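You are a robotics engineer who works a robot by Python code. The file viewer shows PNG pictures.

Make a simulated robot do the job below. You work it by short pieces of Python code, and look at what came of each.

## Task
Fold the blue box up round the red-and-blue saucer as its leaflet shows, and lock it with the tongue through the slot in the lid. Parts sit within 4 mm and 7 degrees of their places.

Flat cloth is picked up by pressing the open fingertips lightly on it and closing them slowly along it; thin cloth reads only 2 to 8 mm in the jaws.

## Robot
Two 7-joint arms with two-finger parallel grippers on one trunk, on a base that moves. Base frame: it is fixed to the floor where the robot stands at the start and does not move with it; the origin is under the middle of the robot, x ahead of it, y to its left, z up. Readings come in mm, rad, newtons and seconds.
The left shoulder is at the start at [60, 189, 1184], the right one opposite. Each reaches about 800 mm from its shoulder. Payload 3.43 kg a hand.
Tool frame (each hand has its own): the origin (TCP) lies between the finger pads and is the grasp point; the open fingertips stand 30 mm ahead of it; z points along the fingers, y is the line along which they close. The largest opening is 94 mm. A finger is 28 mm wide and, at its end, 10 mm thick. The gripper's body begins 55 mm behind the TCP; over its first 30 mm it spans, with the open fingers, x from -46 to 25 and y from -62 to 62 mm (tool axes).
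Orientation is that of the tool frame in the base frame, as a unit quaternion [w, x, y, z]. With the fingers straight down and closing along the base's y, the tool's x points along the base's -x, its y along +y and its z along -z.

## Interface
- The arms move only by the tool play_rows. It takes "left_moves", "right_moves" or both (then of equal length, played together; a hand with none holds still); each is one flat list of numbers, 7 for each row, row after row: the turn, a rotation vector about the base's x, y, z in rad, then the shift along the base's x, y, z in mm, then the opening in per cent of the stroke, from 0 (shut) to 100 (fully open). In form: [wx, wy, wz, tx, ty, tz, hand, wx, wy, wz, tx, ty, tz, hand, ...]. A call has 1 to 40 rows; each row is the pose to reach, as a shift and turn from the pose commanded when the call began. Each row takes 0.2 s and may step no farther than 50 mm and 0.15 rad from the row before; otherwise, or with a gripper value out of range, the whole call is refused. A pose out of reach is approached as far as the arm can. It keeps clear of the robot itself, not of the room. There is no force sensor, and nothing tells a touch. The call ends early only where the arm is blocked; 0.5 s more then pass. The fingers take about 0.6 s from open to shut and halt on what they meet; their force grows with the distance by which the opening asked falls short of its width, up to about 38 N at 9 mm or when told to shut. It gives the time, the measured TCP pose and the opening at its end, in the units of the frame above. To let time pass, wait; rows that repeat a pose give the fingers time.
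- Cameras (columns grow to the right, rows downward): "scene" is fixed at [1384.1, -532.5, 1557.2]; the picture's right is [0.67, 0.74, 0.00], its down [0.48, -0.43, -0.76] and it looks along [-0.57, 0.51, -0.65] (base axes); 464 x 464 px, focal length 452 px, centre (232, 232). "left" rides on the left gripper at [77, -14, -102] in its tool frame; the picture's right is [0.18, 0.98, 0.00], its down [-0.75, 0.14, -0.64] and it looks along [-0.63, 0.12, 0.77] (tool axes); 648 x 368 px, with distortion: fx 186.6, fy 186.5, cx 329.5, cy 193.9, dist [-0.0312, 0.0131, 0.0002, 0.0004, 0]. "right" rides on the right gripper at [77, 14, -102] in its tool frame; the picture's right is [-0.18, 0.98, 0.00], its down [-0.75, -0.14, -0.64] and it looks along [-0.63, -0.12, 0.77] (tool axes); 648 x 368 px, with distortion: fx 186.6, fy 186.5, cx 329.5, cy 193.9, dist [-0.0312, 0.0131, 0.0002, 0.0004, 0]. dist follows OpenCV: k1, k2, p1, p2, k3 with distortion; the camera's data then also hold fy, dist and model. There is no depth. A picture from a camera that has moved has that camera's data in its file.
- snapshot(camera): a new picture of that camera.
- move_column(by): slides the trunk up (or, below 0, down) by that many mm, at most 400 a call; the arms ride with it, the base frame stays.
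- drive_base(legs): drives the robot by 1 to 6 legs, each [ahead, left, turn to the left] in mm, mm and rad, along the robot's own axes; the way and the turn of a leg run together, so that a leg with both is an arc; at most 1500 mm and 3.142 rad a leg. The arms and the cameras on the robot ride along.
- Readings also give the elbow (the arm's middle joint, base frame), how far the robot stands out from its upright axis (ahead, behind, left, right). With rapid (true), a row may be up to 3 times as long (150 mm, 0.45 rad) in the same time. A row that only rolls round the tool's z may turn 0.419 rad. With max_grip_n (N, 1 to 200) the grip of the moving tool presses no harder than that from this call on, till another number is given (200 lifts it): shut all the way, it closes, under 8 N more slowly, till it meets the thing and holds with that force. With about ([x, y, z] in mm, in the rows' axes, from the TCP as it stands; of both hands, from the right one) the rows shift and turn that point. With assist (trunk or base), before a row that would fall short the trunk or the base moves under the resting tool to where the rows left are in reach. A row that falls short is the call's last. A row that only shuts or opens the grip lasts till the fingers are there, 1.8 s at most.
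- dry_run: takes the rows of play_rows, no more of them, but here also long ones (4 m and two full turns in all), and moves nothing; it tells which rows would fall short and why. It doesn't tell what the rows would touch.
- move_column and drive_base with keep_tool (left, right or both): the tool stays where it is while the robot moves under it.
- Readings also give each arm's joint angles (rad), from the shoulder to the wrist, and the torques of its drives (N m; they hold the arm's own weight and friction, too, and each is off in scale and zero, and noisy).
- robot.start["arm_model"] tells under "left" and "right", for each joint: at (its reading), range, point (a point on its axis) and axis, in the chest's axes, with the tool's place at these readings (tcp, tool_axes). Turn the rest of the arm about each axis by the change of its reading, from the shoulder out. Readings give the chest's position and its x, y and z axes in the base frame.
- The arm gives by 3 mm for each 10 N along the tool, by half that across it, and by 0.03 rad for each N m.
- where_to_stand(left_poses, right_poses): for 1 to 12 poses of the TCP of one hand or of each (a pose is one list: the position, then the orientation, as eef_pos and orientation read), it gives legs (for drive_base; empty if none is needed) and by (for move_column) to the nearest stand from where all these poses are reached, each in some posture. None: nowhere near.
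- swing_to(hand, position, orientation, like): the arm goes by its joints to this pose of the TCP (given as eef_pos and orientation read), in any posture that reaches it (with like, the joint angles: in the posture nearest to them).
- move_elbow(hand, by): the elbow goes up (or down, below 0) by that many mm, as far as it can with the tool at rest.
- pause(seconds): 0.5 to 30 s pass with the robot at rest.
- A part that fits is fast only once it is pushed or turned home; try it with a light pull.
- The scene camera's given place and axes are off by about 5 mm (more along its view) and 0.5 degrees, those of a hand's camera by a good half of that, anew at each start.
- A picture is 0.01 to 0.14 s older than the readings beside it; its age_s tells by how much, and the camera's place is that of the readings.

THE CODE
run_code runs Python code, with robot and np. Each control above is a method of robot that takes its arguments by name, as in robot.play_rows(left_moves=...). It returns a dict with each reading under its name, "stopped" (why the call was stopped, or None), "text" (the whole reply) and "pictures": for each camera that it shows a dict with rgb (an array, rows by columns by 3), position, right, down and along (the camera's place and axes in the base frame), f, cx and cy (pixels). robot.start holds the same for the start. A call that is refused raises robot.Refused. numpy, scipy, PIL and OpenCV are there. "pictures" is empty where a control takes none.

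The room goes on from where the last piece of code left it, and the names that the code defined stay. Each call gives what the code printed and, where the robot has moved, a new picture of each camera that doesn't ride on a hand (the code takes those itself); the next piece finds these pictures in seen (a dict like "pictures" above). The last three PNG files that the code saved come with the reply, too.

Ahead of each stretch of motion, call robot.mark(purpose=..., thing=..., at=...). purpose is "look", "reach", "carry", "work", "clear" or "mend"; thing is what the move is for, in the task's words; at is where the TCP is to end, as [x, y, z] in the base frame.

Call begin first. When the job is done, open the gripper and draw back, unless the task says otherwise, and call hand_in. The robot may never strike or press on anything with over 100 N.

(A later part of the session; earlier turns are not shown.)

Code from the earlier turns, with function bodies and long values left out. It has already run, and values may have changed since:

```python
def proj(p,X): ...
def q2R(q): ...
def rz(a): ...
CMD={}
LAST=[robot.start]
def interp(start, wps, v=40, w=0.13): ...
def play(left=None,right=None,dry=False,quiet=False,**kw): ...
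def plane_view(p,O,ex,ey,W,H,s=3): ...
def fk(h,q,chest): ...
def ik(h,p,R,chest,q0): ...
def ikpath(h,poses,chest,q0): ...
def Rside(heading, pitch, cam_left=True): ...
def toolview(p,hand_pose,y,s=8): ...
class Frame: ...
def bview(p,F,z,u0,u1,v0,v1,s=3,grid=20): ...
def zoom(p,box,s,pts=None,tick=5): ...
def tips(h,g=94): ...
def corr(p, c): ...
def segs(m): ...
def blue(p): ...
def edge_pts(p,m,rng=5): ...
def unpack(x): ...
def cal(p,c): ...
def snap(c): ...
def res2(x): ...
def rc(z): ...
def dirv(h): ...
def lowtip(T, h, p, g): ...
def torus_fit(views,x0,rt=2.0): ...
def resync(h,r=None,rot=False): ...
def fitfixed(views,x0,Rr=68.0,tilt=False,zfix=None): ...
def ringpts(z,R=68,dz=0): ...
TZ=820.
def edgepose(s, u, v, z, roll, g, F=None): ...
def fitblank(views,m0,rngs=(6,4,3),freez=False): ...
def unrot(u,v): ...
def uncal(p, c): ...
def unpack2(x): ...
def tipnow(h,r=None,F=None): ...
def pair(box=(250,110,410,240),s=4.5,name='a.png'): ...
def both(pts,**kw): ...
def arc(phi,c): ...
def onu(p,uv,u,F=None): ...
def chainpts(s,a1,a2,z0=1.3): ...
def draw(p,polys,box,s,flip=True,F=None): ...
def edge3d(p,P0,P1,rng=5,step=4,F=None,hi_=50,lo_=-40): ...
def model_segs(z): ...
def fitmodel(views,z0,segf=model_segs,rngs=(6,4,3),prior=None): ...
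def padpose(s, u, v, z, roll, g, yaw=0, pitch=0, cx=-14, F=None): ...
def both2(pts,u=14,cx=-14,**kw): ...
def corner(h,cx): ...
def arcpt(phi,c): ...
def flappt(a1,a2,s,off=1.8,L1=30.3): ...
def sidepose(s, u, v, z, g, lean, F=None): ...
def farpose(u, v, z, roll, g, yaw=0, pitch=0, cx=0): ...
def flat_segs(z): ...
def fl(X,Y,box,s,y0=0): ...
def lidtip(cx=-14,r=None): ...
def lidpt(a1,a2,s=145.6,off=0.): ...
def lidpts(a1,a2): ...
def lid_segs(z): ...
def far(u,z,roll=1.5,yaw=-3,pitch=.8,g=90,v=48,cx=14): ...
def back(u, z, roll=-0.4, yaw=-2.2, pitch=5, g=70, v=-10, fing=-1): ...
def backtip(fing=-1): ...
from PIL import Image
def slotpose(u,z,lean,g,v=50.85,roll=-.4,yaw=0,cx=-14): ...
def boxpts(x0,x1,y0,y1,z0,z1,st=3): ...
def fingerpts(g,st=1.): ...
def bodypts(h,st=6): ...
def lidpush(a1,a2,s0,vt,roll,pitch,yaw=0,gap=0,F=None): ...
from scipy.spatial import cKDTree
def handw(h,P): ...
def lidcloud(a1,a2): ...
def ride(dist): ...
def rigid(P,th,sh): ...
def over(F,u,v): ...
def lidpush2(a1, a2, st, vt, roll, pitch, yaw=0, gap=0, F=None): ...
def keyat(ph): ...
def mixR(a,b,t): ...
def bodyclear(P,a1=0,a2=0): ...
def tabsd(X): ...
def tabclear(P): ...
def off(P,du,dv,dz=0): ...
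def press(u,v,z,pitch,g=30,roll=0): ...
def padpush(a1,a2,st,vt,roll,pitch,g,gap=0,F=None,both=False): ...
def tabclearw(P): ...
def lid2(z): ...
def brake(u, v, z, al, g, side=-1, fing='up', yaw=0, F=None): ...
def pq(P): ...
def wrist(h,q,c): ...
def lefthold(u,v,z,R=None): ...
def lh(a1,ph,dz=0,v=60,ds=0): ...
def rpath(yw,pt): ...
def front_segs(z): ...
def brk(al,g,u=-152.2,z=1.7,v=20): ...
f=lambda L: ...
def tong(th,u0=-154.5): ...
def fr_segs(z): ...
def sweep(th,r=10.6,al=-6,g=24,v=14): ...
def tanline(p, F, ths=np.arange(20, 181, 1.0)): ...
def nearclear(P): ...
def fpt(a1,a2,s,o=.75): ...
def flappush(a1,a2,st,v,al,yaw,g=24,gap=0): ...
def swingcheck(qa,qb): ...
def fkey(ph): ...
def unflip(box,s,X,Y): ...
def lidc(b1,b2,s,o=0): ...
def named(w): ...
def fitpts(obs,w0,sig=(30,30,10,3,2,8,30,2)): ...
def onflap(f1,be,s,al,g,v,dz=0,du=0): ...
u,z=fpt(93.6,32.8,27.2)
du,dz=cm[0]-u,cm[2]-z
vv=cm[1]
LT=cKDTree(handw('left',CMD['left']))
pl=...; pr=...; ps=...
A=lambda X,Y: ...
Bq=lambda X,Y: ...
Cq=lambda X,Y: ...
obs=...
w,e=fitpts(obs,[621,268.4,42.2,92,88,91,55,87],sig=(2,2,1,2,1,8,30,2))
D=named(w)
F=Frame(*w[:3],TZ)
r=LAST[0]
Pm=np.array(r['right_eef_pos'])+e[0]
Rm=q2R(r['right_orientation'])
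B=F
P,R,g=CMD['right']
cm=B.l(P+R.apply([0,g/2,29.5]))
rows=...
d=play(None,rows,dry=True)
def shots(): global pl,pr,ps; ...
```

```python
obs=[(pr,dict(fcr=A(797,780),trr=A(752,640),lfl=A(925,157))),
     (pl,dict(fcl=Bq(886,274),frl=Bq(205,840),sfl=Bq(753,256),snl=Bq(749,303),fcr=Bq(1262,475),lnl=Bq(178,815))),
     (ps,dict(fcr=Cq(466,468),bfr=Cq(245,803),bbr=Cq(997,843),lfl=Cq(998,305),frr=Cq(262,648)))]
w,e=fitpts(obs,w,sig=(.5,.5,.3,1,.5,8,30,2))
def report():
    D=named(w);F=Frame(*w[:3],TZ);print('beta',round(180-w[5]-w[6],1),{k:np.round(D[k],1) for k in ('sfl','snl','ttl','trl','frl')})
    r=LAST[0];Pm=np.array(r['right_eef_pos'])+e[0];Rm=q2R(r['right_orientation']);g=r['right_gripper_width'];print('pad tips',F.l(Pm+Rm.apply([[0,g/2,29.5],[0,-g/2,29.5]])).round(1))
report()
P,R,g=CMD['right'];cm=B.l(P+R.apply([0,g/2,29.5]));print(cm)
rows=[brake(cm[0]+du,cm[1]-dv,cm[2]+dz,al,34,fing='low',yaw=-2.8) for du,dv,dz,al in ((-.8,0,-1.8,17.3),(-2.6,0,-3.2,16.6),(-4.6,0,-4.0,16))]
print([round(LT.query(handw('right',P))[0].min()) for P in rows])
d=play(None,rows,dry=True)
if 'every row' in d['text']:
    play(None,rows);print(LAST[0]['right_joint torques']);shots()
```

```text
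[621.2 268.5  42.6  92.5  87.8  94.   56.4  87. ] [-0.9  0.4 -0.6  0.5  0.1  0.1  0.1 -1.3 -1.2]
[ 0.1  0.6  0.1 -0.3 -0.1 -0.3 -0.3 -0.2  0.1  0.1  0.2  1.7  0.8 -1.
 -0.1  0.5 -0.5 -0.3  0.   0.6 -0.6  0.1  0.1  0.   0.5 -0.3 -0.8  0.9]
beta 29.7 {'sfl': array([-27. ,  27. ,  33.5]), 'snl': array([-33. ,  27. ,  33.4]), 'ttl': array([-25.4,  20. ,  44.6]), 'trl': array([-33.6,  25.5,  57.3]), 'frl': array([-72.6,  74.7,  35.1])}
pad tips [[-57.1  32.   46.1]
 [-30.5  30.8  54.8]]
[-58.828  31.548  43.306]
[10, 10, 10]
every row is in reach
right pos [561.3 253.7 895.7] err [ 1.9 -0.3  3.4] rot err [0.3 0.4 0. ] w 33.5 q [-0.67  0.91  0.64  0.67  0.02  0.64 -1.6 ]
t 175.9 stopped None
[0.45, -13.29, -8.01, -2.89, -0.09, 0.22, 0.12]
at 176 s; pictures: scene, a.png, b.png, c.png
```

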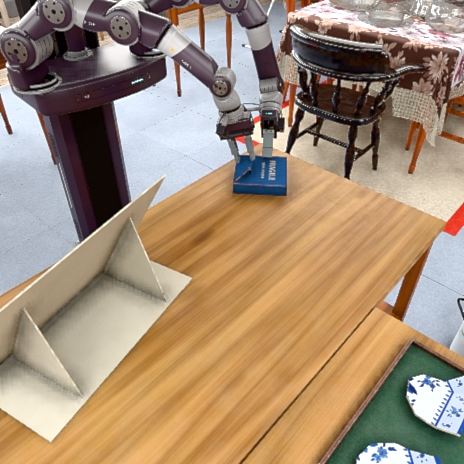

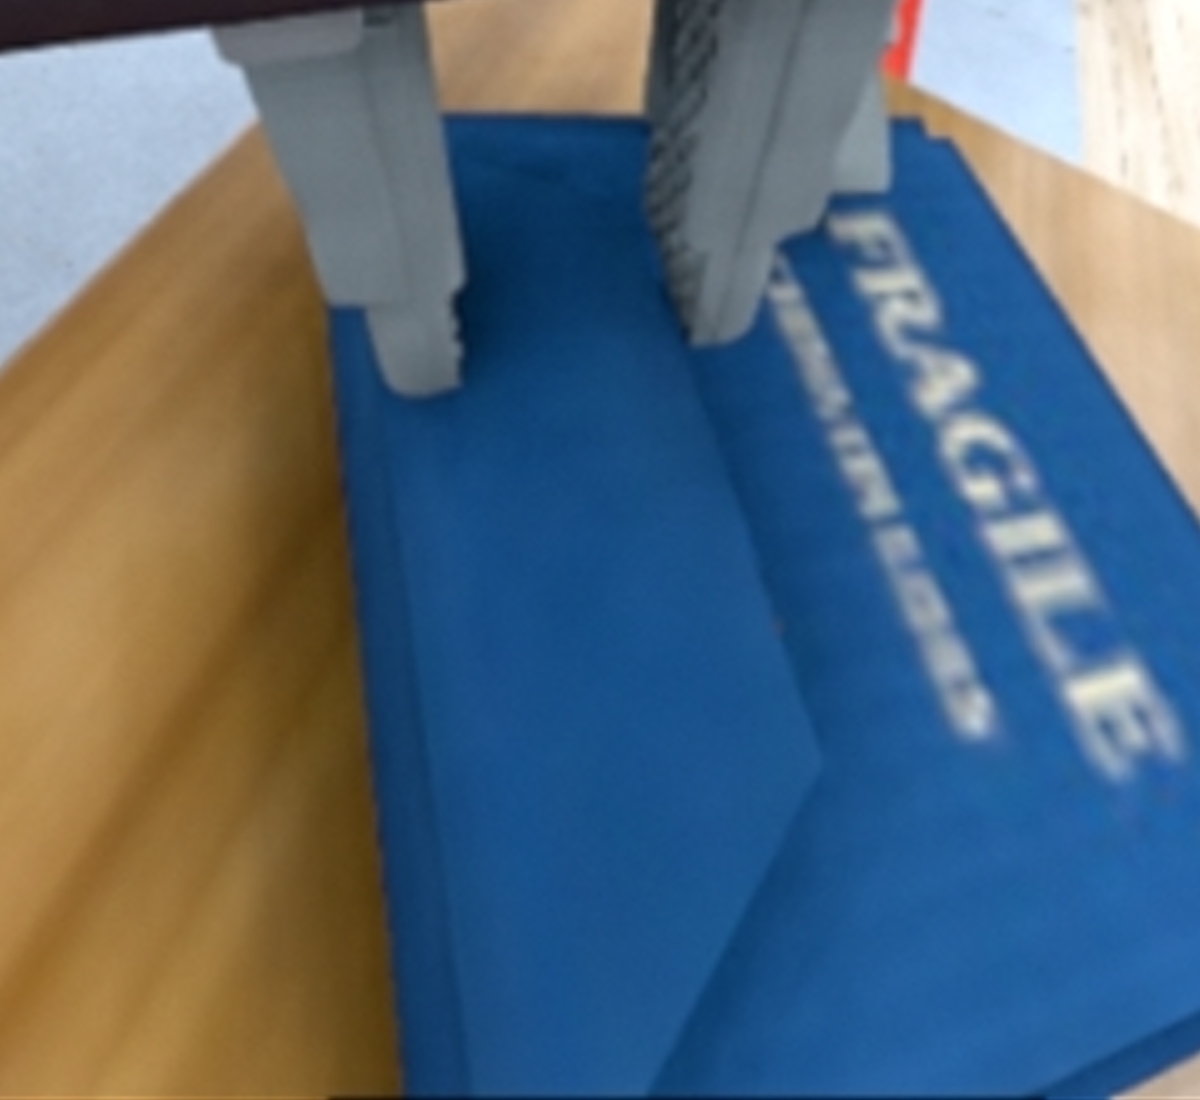

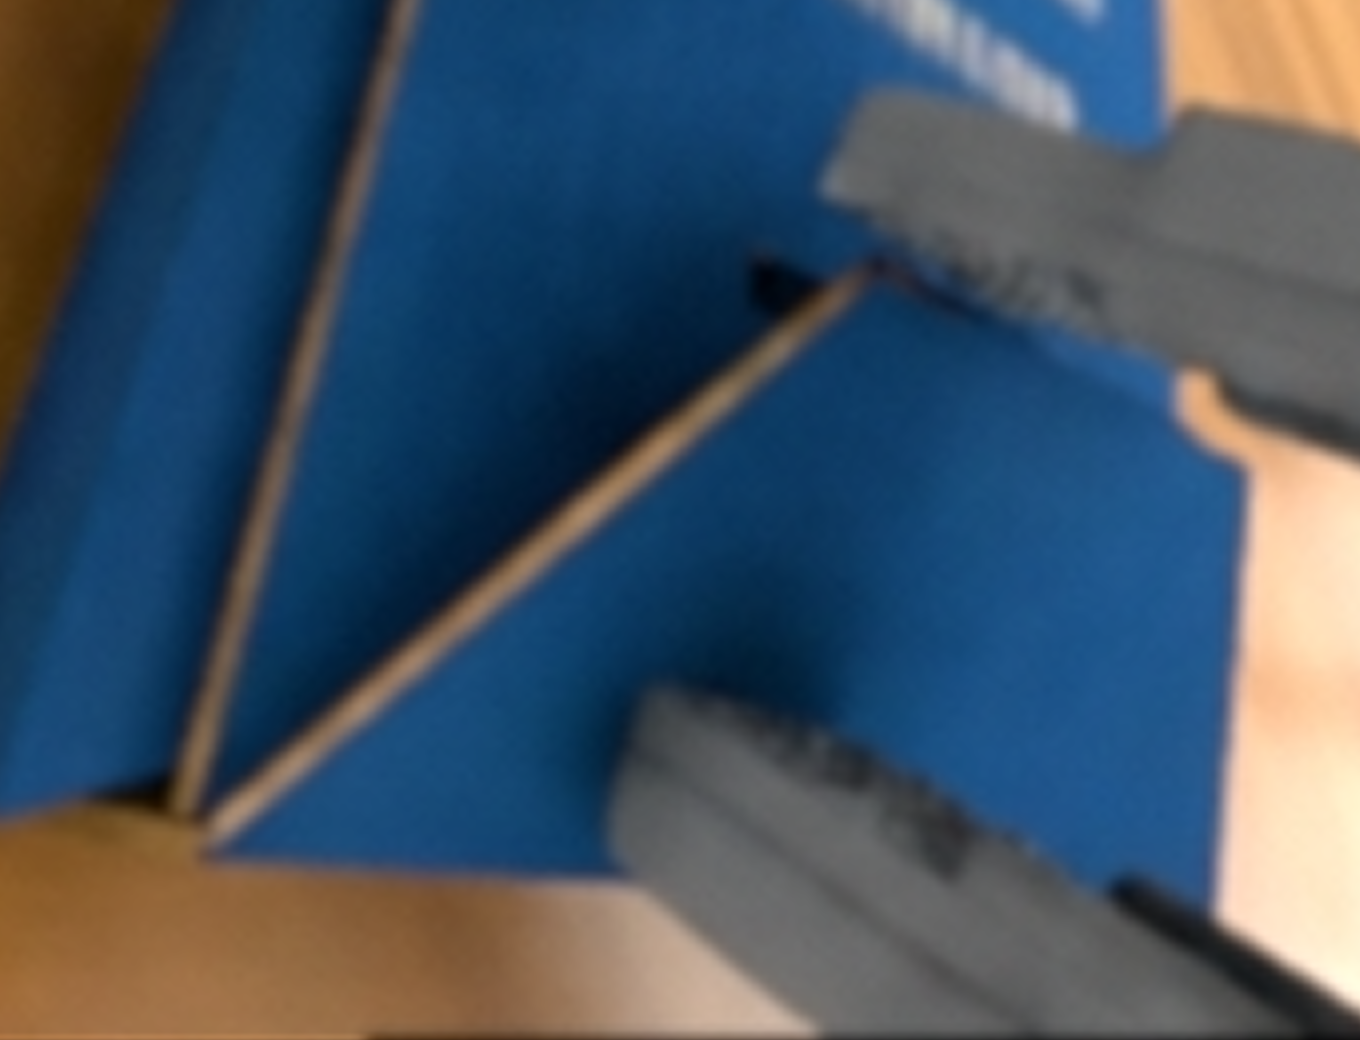

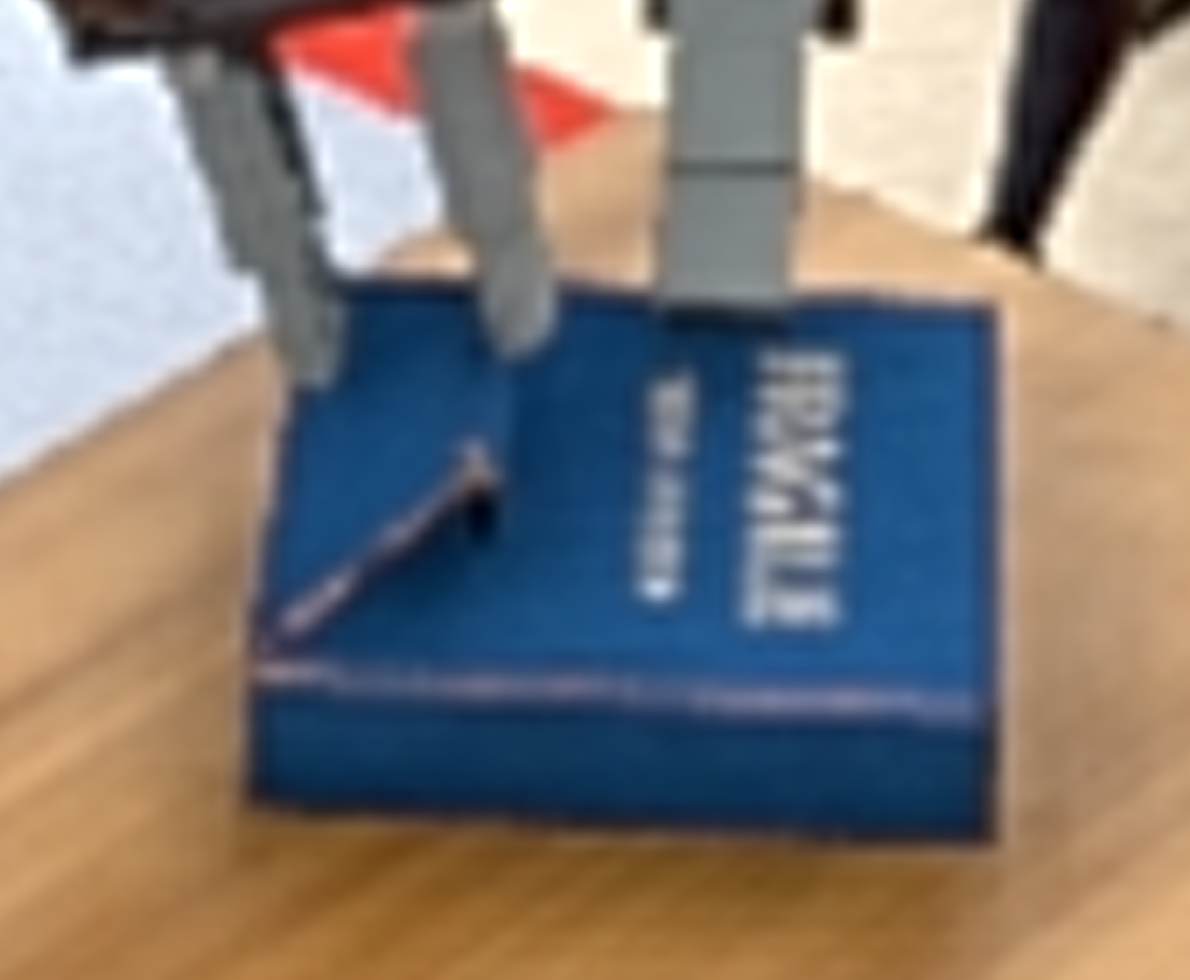

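```python
shots()
import inspect
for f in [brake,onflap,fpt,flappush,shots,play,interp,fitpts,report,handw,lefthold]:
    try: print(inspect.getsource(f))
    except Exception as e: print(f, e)
print(CMD)
print(LAST[0]['text'] if 'text' in LAST[0] else LAST[0].keys())
```

```text
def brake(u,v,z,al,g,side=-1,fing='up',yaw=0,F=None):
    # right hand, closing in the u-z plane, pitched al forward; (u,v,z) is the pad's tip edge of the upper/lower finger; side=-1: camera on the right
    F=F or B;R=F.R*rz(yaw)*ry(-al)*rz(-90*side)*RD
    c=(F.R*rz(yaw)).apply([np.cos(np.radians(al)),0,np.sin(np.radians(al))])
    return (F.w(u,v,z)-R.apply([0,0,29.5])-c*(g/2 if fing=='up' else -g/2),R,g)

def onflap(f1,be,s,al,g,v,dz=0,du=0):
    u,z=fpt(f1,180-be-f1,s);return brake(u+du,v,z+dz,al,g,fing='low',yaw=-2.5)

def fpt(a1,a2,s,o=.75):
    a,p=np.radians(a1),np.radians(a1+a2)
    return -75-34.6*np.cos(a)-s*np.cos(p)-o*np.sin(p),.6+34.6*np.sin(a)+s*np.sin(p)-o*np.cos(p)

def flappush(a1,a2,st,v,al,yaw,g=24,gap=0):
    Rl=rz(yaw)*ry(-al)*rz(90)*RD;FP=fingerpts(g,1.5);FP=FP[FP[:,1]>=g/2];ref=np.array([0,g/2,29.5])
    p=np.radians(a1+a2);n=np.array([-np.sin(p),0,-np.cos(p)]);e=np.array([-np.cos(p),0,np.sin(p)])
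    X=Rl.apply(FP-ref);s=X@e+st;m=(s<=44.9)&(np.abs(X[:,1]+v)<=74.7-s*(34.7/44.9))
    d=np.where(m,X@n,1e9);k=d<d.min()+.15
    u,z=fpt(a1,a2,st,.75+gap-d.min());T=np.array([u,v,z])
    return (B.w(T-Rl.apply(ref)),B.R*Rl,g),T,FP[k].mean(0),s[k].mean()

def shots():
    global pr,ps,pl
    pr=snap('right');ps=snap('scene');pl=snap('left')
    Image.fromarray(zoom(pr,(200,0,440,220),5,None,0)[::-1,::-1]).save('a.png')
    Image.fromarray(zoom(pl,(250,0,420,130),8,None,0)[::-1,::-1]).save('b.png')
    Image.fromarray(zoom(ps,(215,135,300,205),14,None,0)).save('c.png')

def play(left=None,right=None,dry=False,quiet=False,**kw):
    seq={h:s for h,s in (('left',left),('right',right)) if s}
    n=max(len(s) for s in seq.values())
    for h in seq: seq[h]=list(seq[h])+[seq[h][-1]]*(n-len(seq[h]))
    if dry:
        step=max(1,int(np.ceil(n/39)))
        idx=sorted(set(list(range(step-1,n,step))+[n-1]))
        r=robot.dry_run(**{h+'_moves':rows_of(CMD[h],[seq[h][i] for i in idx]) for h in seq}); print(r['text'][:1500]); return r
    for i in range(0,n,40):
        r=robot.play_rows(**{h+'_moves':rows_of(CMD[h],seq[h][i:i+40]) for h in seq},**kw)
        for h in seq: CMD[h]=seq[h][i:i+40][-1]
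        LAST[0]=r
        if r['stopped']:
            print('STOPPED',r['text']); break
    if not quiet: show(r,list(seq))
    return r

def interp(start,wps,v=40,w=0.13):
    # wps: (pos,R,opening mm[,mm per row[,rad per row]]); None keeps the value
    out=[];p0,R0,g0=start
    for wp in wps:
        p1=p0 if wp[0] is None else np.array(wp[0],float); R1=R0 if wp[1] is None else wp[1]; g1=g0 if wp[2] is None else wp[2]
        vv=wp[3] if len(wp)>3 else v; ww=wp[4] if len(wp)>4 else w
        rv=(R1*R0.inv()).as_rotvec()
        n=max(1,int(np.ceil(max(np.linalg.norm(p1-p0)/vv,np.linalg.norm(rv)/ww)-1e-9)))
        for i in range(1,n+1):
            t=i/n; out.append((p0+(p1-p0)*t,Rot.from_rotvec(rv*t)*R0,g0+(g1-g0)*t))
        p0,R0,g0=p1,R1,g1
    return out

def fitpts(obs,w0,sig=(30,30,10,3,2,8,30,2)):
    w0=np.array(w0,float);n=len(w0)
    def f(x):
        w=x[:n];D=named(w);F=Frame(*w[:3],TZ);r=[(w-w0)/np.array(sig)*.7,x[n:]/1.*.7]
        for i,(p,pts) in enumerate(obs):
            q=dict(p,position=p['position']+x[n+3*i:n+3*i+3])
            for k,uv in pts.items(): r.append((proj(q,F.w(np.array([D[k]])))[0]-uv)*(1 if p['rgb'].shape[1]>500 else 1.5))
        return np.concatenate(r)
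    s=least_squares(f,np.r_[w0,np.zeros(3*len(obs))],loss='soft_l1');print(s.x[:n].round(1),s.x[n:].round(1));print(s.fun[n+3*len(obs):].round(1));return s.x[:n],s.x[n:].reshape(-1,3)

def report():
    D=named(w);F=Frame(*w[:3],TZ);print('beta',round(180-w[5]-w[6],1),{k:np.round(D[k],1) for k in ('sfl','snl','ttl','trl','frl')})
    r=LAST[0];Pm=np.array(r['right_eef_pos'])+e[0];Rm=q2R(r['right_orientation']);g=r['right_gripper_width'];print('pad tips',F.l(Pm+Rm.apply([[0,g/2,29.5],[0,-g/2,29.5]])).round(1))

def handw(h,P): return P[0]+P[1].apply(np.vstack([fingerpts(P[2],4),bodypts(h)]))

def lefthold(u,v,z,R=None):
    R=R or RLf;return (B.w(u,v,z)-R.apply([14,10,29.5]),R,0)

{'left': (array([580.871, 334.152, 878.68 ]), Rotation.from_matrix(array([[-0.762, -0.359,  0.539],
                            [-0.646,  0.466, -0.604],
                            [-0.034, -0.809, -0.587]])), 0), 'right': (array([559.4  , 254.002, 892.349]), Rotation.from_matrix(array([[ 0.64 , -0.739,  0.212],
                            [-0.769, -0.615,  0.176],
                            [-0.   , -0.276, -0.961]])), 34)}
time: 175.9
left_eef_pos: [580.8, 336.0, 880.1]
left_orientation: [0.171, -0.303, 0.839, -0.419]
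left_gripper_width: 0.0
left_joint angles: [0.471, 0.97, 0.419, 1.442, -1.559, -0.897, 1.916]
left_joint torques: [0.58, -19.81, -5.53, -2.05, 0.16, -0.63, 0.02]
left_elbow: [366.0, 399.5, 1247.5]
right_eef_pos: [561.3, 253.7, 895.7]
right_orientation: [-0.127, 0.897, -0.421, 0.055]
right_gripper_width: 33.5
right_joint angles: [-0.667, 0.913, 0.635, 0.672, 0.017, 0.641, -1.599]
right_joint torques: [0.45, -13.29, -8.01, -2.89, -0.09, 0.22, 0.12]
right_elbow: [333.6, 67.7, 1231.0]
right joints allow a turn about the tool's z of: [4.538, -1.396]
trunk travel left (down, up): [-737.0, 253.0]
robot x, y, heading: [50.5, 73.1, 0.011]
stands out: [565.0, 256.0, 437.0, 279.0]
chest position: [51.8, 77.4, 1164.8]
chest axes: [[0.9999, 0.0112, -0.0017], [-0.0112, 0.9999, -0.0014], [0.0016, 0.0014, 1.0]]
at 176 s; pictures: a.png, b.png, c.png
```

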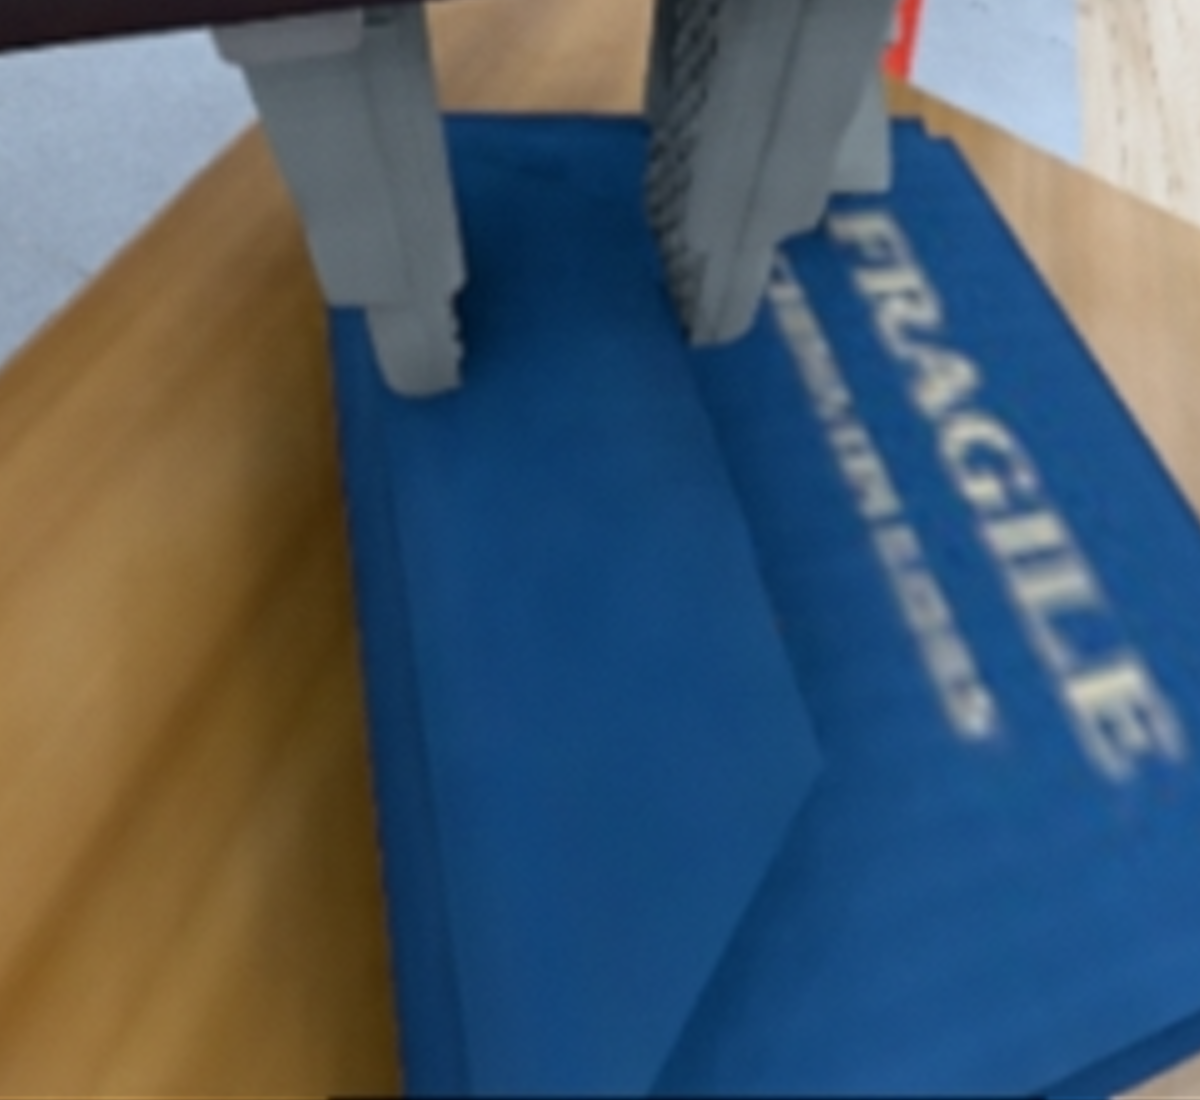

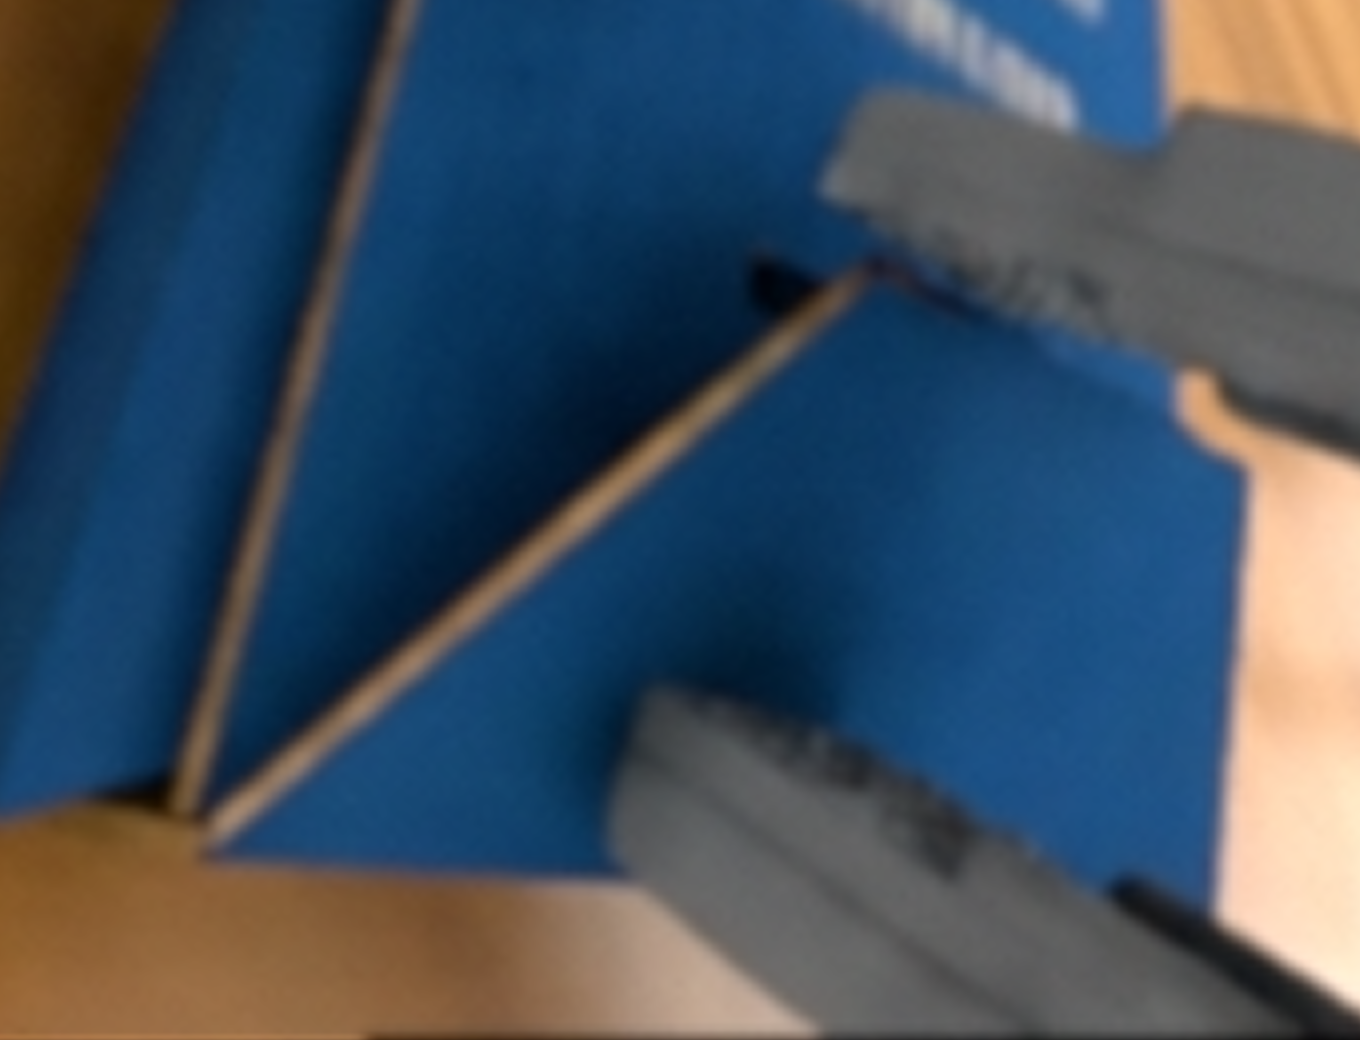

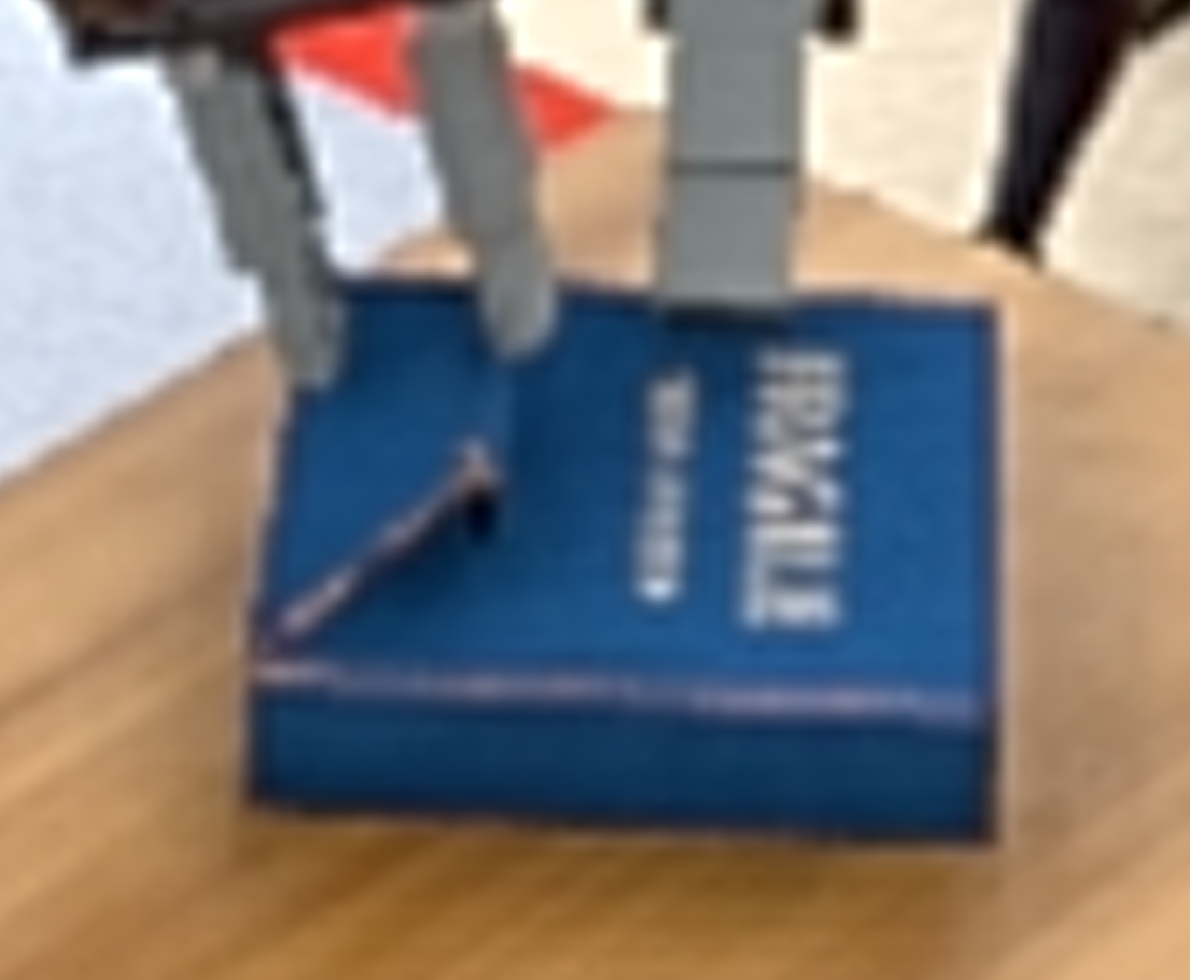

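```python
print(w,e)
report()
P=CMD['right'];print(B.l(P[0]+P[1].apply([[0,17,29.5],[0,-17,29.5]])))
for al in (8,5,2,0,-3):
    print('AL',al)
    rows=interp(CMD['right'],[brake(-63.4,31.5,39.3,al,34,fing='low',yaw=-2.8)+(5,.03)])
    r=play(None,rows,dry=True)
print(r.keys())
```

```text
[621.197 268.546  42.569  92.452  87.758  93.97   56.355  87.   ] [[-0.878  0.378 -0.615]
 [ 0.489  0.068  0.093]
 [ 0.083 -1.309 -1.201]]
beta 29.7 {'sfl': array([-27. ,  27. ,  33.5]), 'snl': array([-33. ,  27. ,  33.4]), 'ttl': array([-25.4,  20. ,  44.6]), 'trl': array([-33.6,  25.5,  57.3]), 'frl': array([-72.6,  74.7,  35.1])}
pad tips [[-62.6  31.1  42.1]
 [-30.4  29.5  51.3]]
[[-63.428  31.548  39.306]
 [-30.784  29.951  48.678]]
AL 8
every row is in reach
AL 5
every row is in reach
AL 2
every row is in reach
AL 0
right hand would fall short: row 10 (row 10: joint 6 at its end (1 is at the shoulder); short by 4.0 mm and 0.07 rad; no clear posture reaches the last pose from here; it does with the base 100.0 mm ahead and 0.0 to the left; it does with the tool turned by [0.175, -0.209, 0.0] rad about the base axes; with assist the robot looks for a place from which the rows are in reach)
AL -3
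right hand would fall short: row 10, 11, 12 (row 10: joint 6 at its end (1 is at the shoulder); short by 3.0 mm and 0.07 rad; no clear posture reaches the last pose from here; it does with the base 100.0 mm ahead and 0.0 to the left; it does with the tool turned by [0.175, -0.209, 0.0] rad about the base axes; with assist the robot looks for a place from which the rows are in reach)
dict_keys(['stopped', 'text', 'right hand would fall short', 'pictures'])
at 176 s; pictures: scene
```

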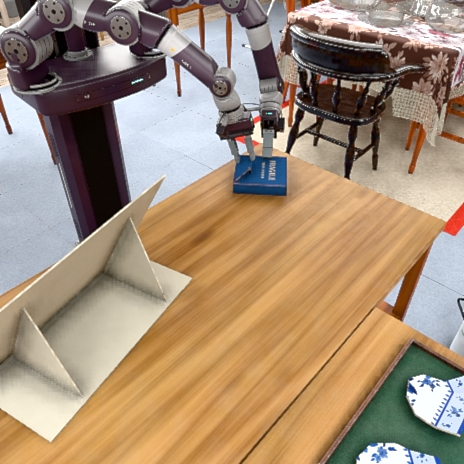

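```python
P1=brake(-63.4,31.0,39.3,6,34,fing='low',yaw=-2.8)
P2=brake(-62.9,31.0,39.0,6,30.8,fing='low',yaw=-2.8)
rows=interp(CMD['right'],[P1+(5,.045)])+[P2,P2]
robot.mark(purpose='work',thing='tongue',at=list(P2[0]))
r=play(None,rows)
shots();report()
```

```text
right pos [565.1 257.1 893.4] err [1.8 0.6 3.5] rot err [-0.   0.   0.2] w 31.6 q [-0.67  1.19  0.35  0.53  0.    0.97 -1.59]
t 177.3 stopped None
beta 29.7 {'sfl': array([-27. ,  27. ,  33.5]), 'snl': array([-33. ,  27. ,  33.4]), 'ttl': array([-25.4,  20. ,  44.6]), 'trl': array([-33.6,  25.5,  57.3]), 'frl': array([-72.6,  74.7,  35.1])}
pad tips [[-62.1  31.   41.8]
 [-30.7  29.5  45.1]]
at 177 s; pictures: scene, a.png, b.png, c.png
```

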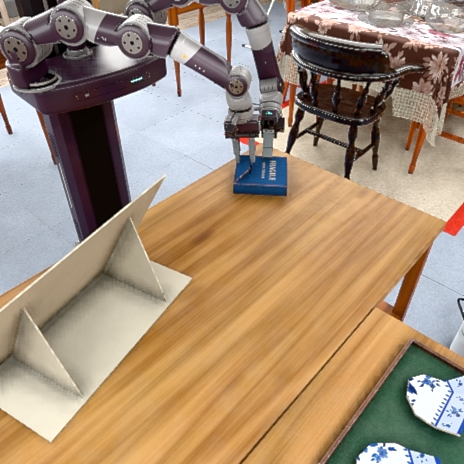

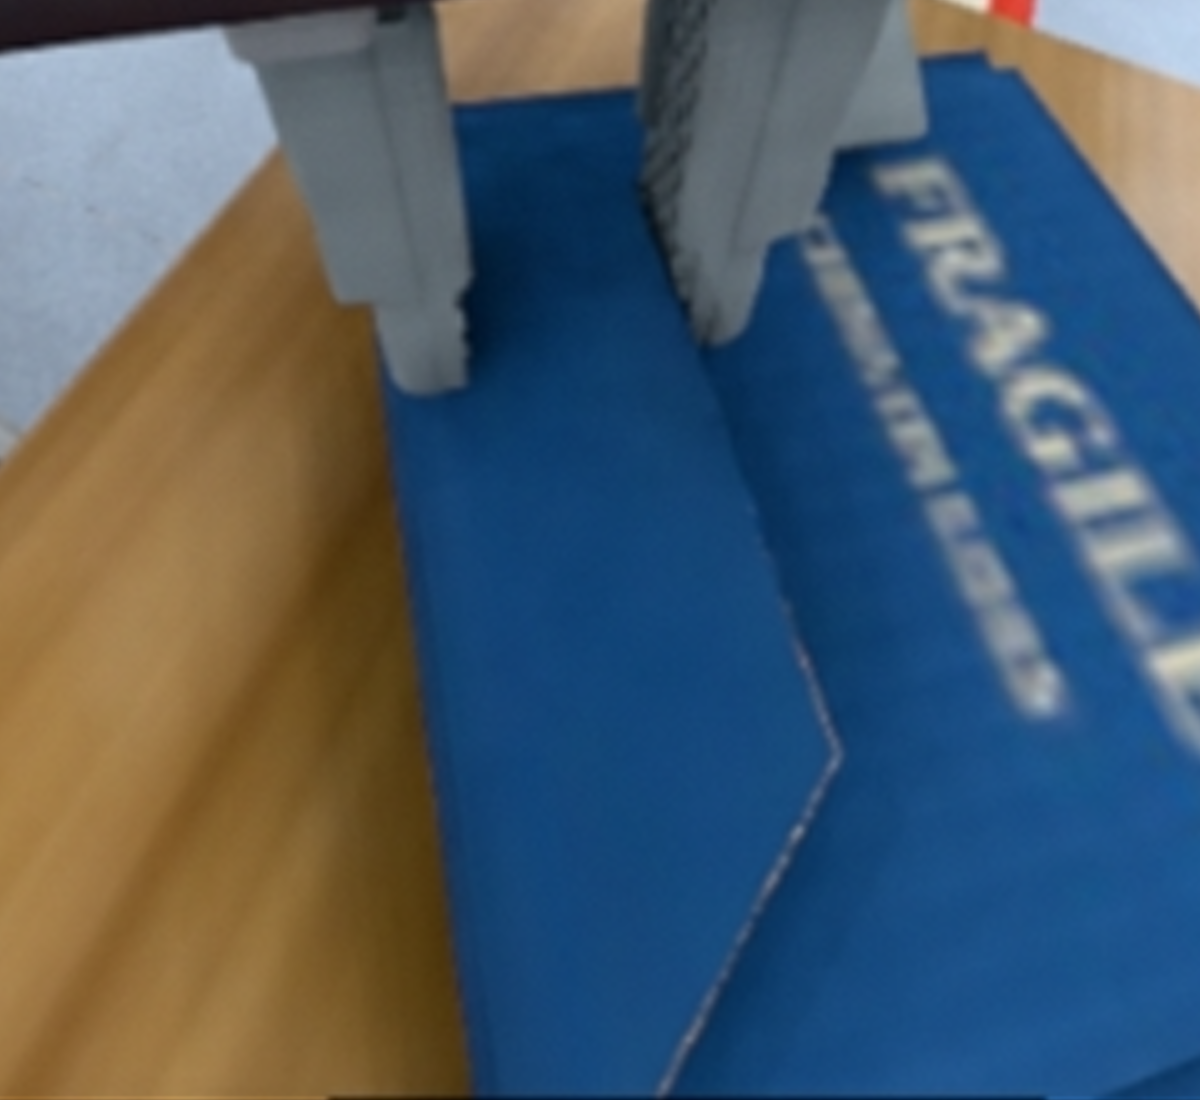

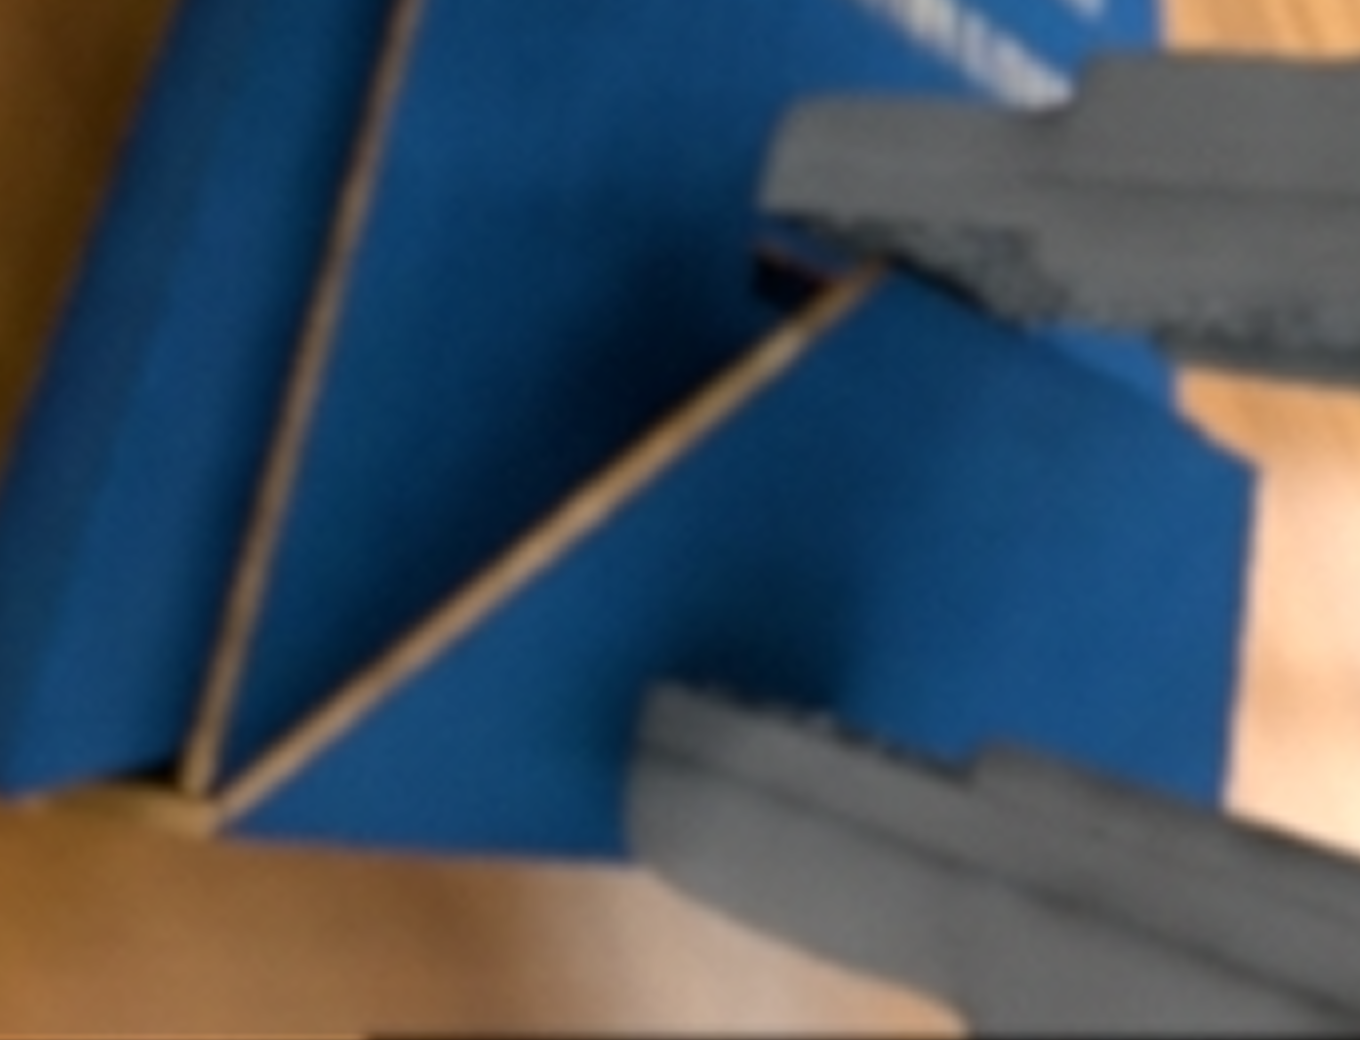

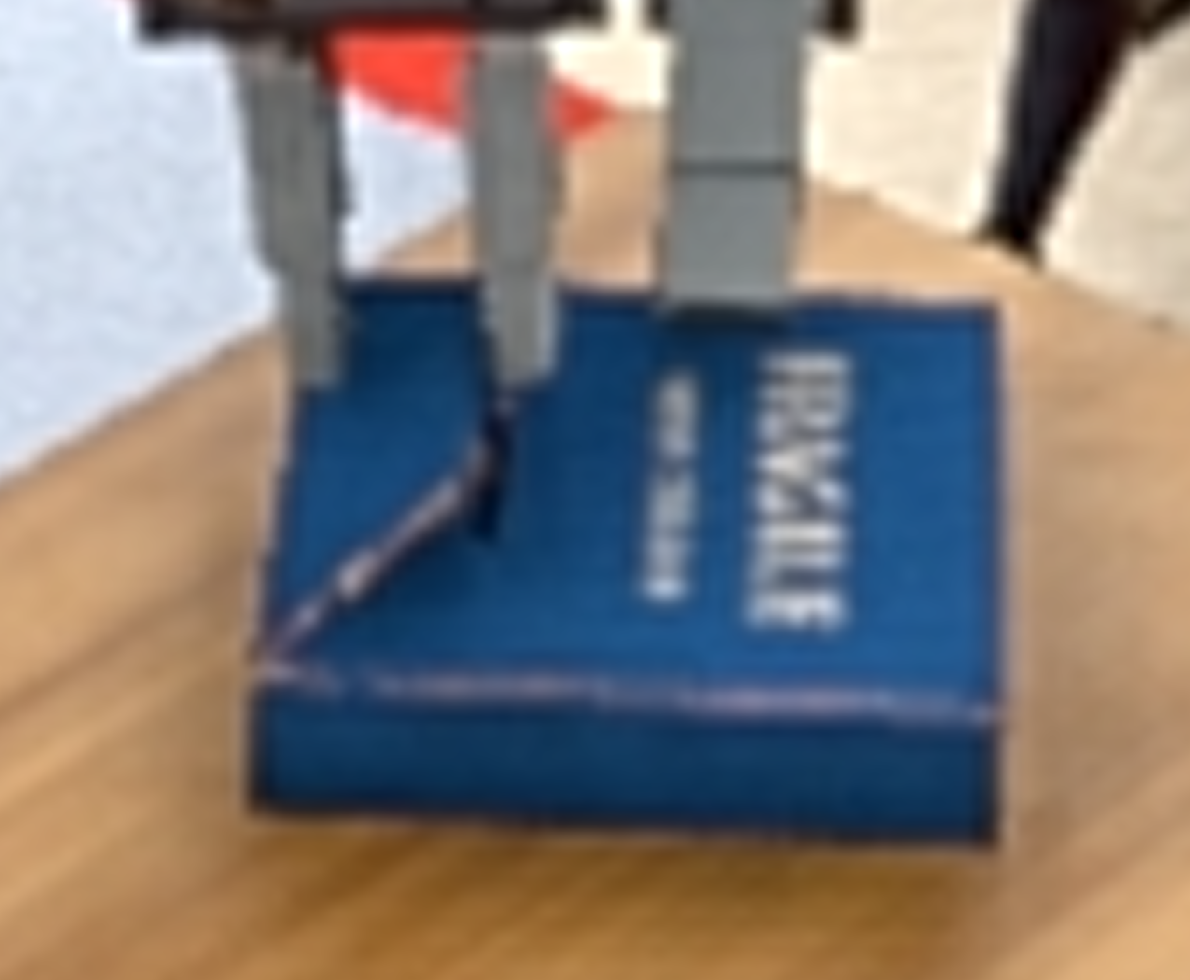

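```python
obs=[(pr,{'fcr':A(840,755)}),(pl,{'fcl':Bq(885,262),'frl':Bq(215,828),'lfl':Bq(197,795),'sfl':Bq(757,250)}),(ps,{'fcr':Cq(484,450),'frr':Cq(263,660),'bfr':Cq(250,808),'bbr':Cq(1000,847)})]
w_prev=w.copy();e_prev=e.copy()
w,e=fitpts(obs,w,sig=(1,1,.5,1,1,5,10,2));report()
def overlay(f3s=(87,110)):
    for p,ee,box,k,flip,fn in ((pl,e[1],(250,0,420,130),8,True,'b.png'),(ps,e[2],(225,150,265,195),24,False,'c.png')):
        from PIL import ImageDraw
        im=zoom(p,box,k,None,0);im=Image.fromarray(im);d=ImageDraw.Draw(im);q=dict(p,position=p['position']+ee);F=Frame(*w[:3],TZ)
        def pl_(P,c):
            uv=(proj(q,F.w(np.array(P)))-box[:2]+.5*0)*k;d.line([tuple(x) for x in uv],fill=c,width=1)
        D=named(w);pl_([D[n] for n in ('sfl','snl','snr','sfr','sfl')],'yellow');pl_([D[n] for n in ('frl','fcl','fcr','frr')],'lime')
        for f3,c in zip(f3s,('red','white')):
            ww=w.copy();ww[7]=f3;D=named(ww);pl_([D[n] for n in ('trl','tkl','ttl','ttr','tkr','trr')],c)
        im=np.array(im);Image.fromarray(im[::-1,::-1] if flip else im).save(fn)
overlay()
```

```text
[621.1 268.4  43.1  92.5  87.1  96.4  53.9  87. ] [ 0.6  0.9  0.4 -0.1  0.4  1.2 -0.3 -1.3 -0.9]
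[ -0.2   0.1   0.3  -0.9   0.1   0.3 -53.5 195.2   0.2  -0.2  -0.9   3.
   0.3   0.2  -0.7   0.1   0.2  -0.4]
beta 29.7 {'sfl': array([-27. ,  27. ,  34.5]), 'snl': array([-33. ,  27. ,  34.5]), 'ttl': array([-24. ,  20. ,  44.6]), 'trl': array([-32.2,  25.5,  57.3]), 'frl': array([-71.1,  74.7,  35. ])}
pad tips [[-60.1  31.   42.8]
 [-28.7  29.3  46.1]]
at 177 s; pictures: b.png, c.png
```

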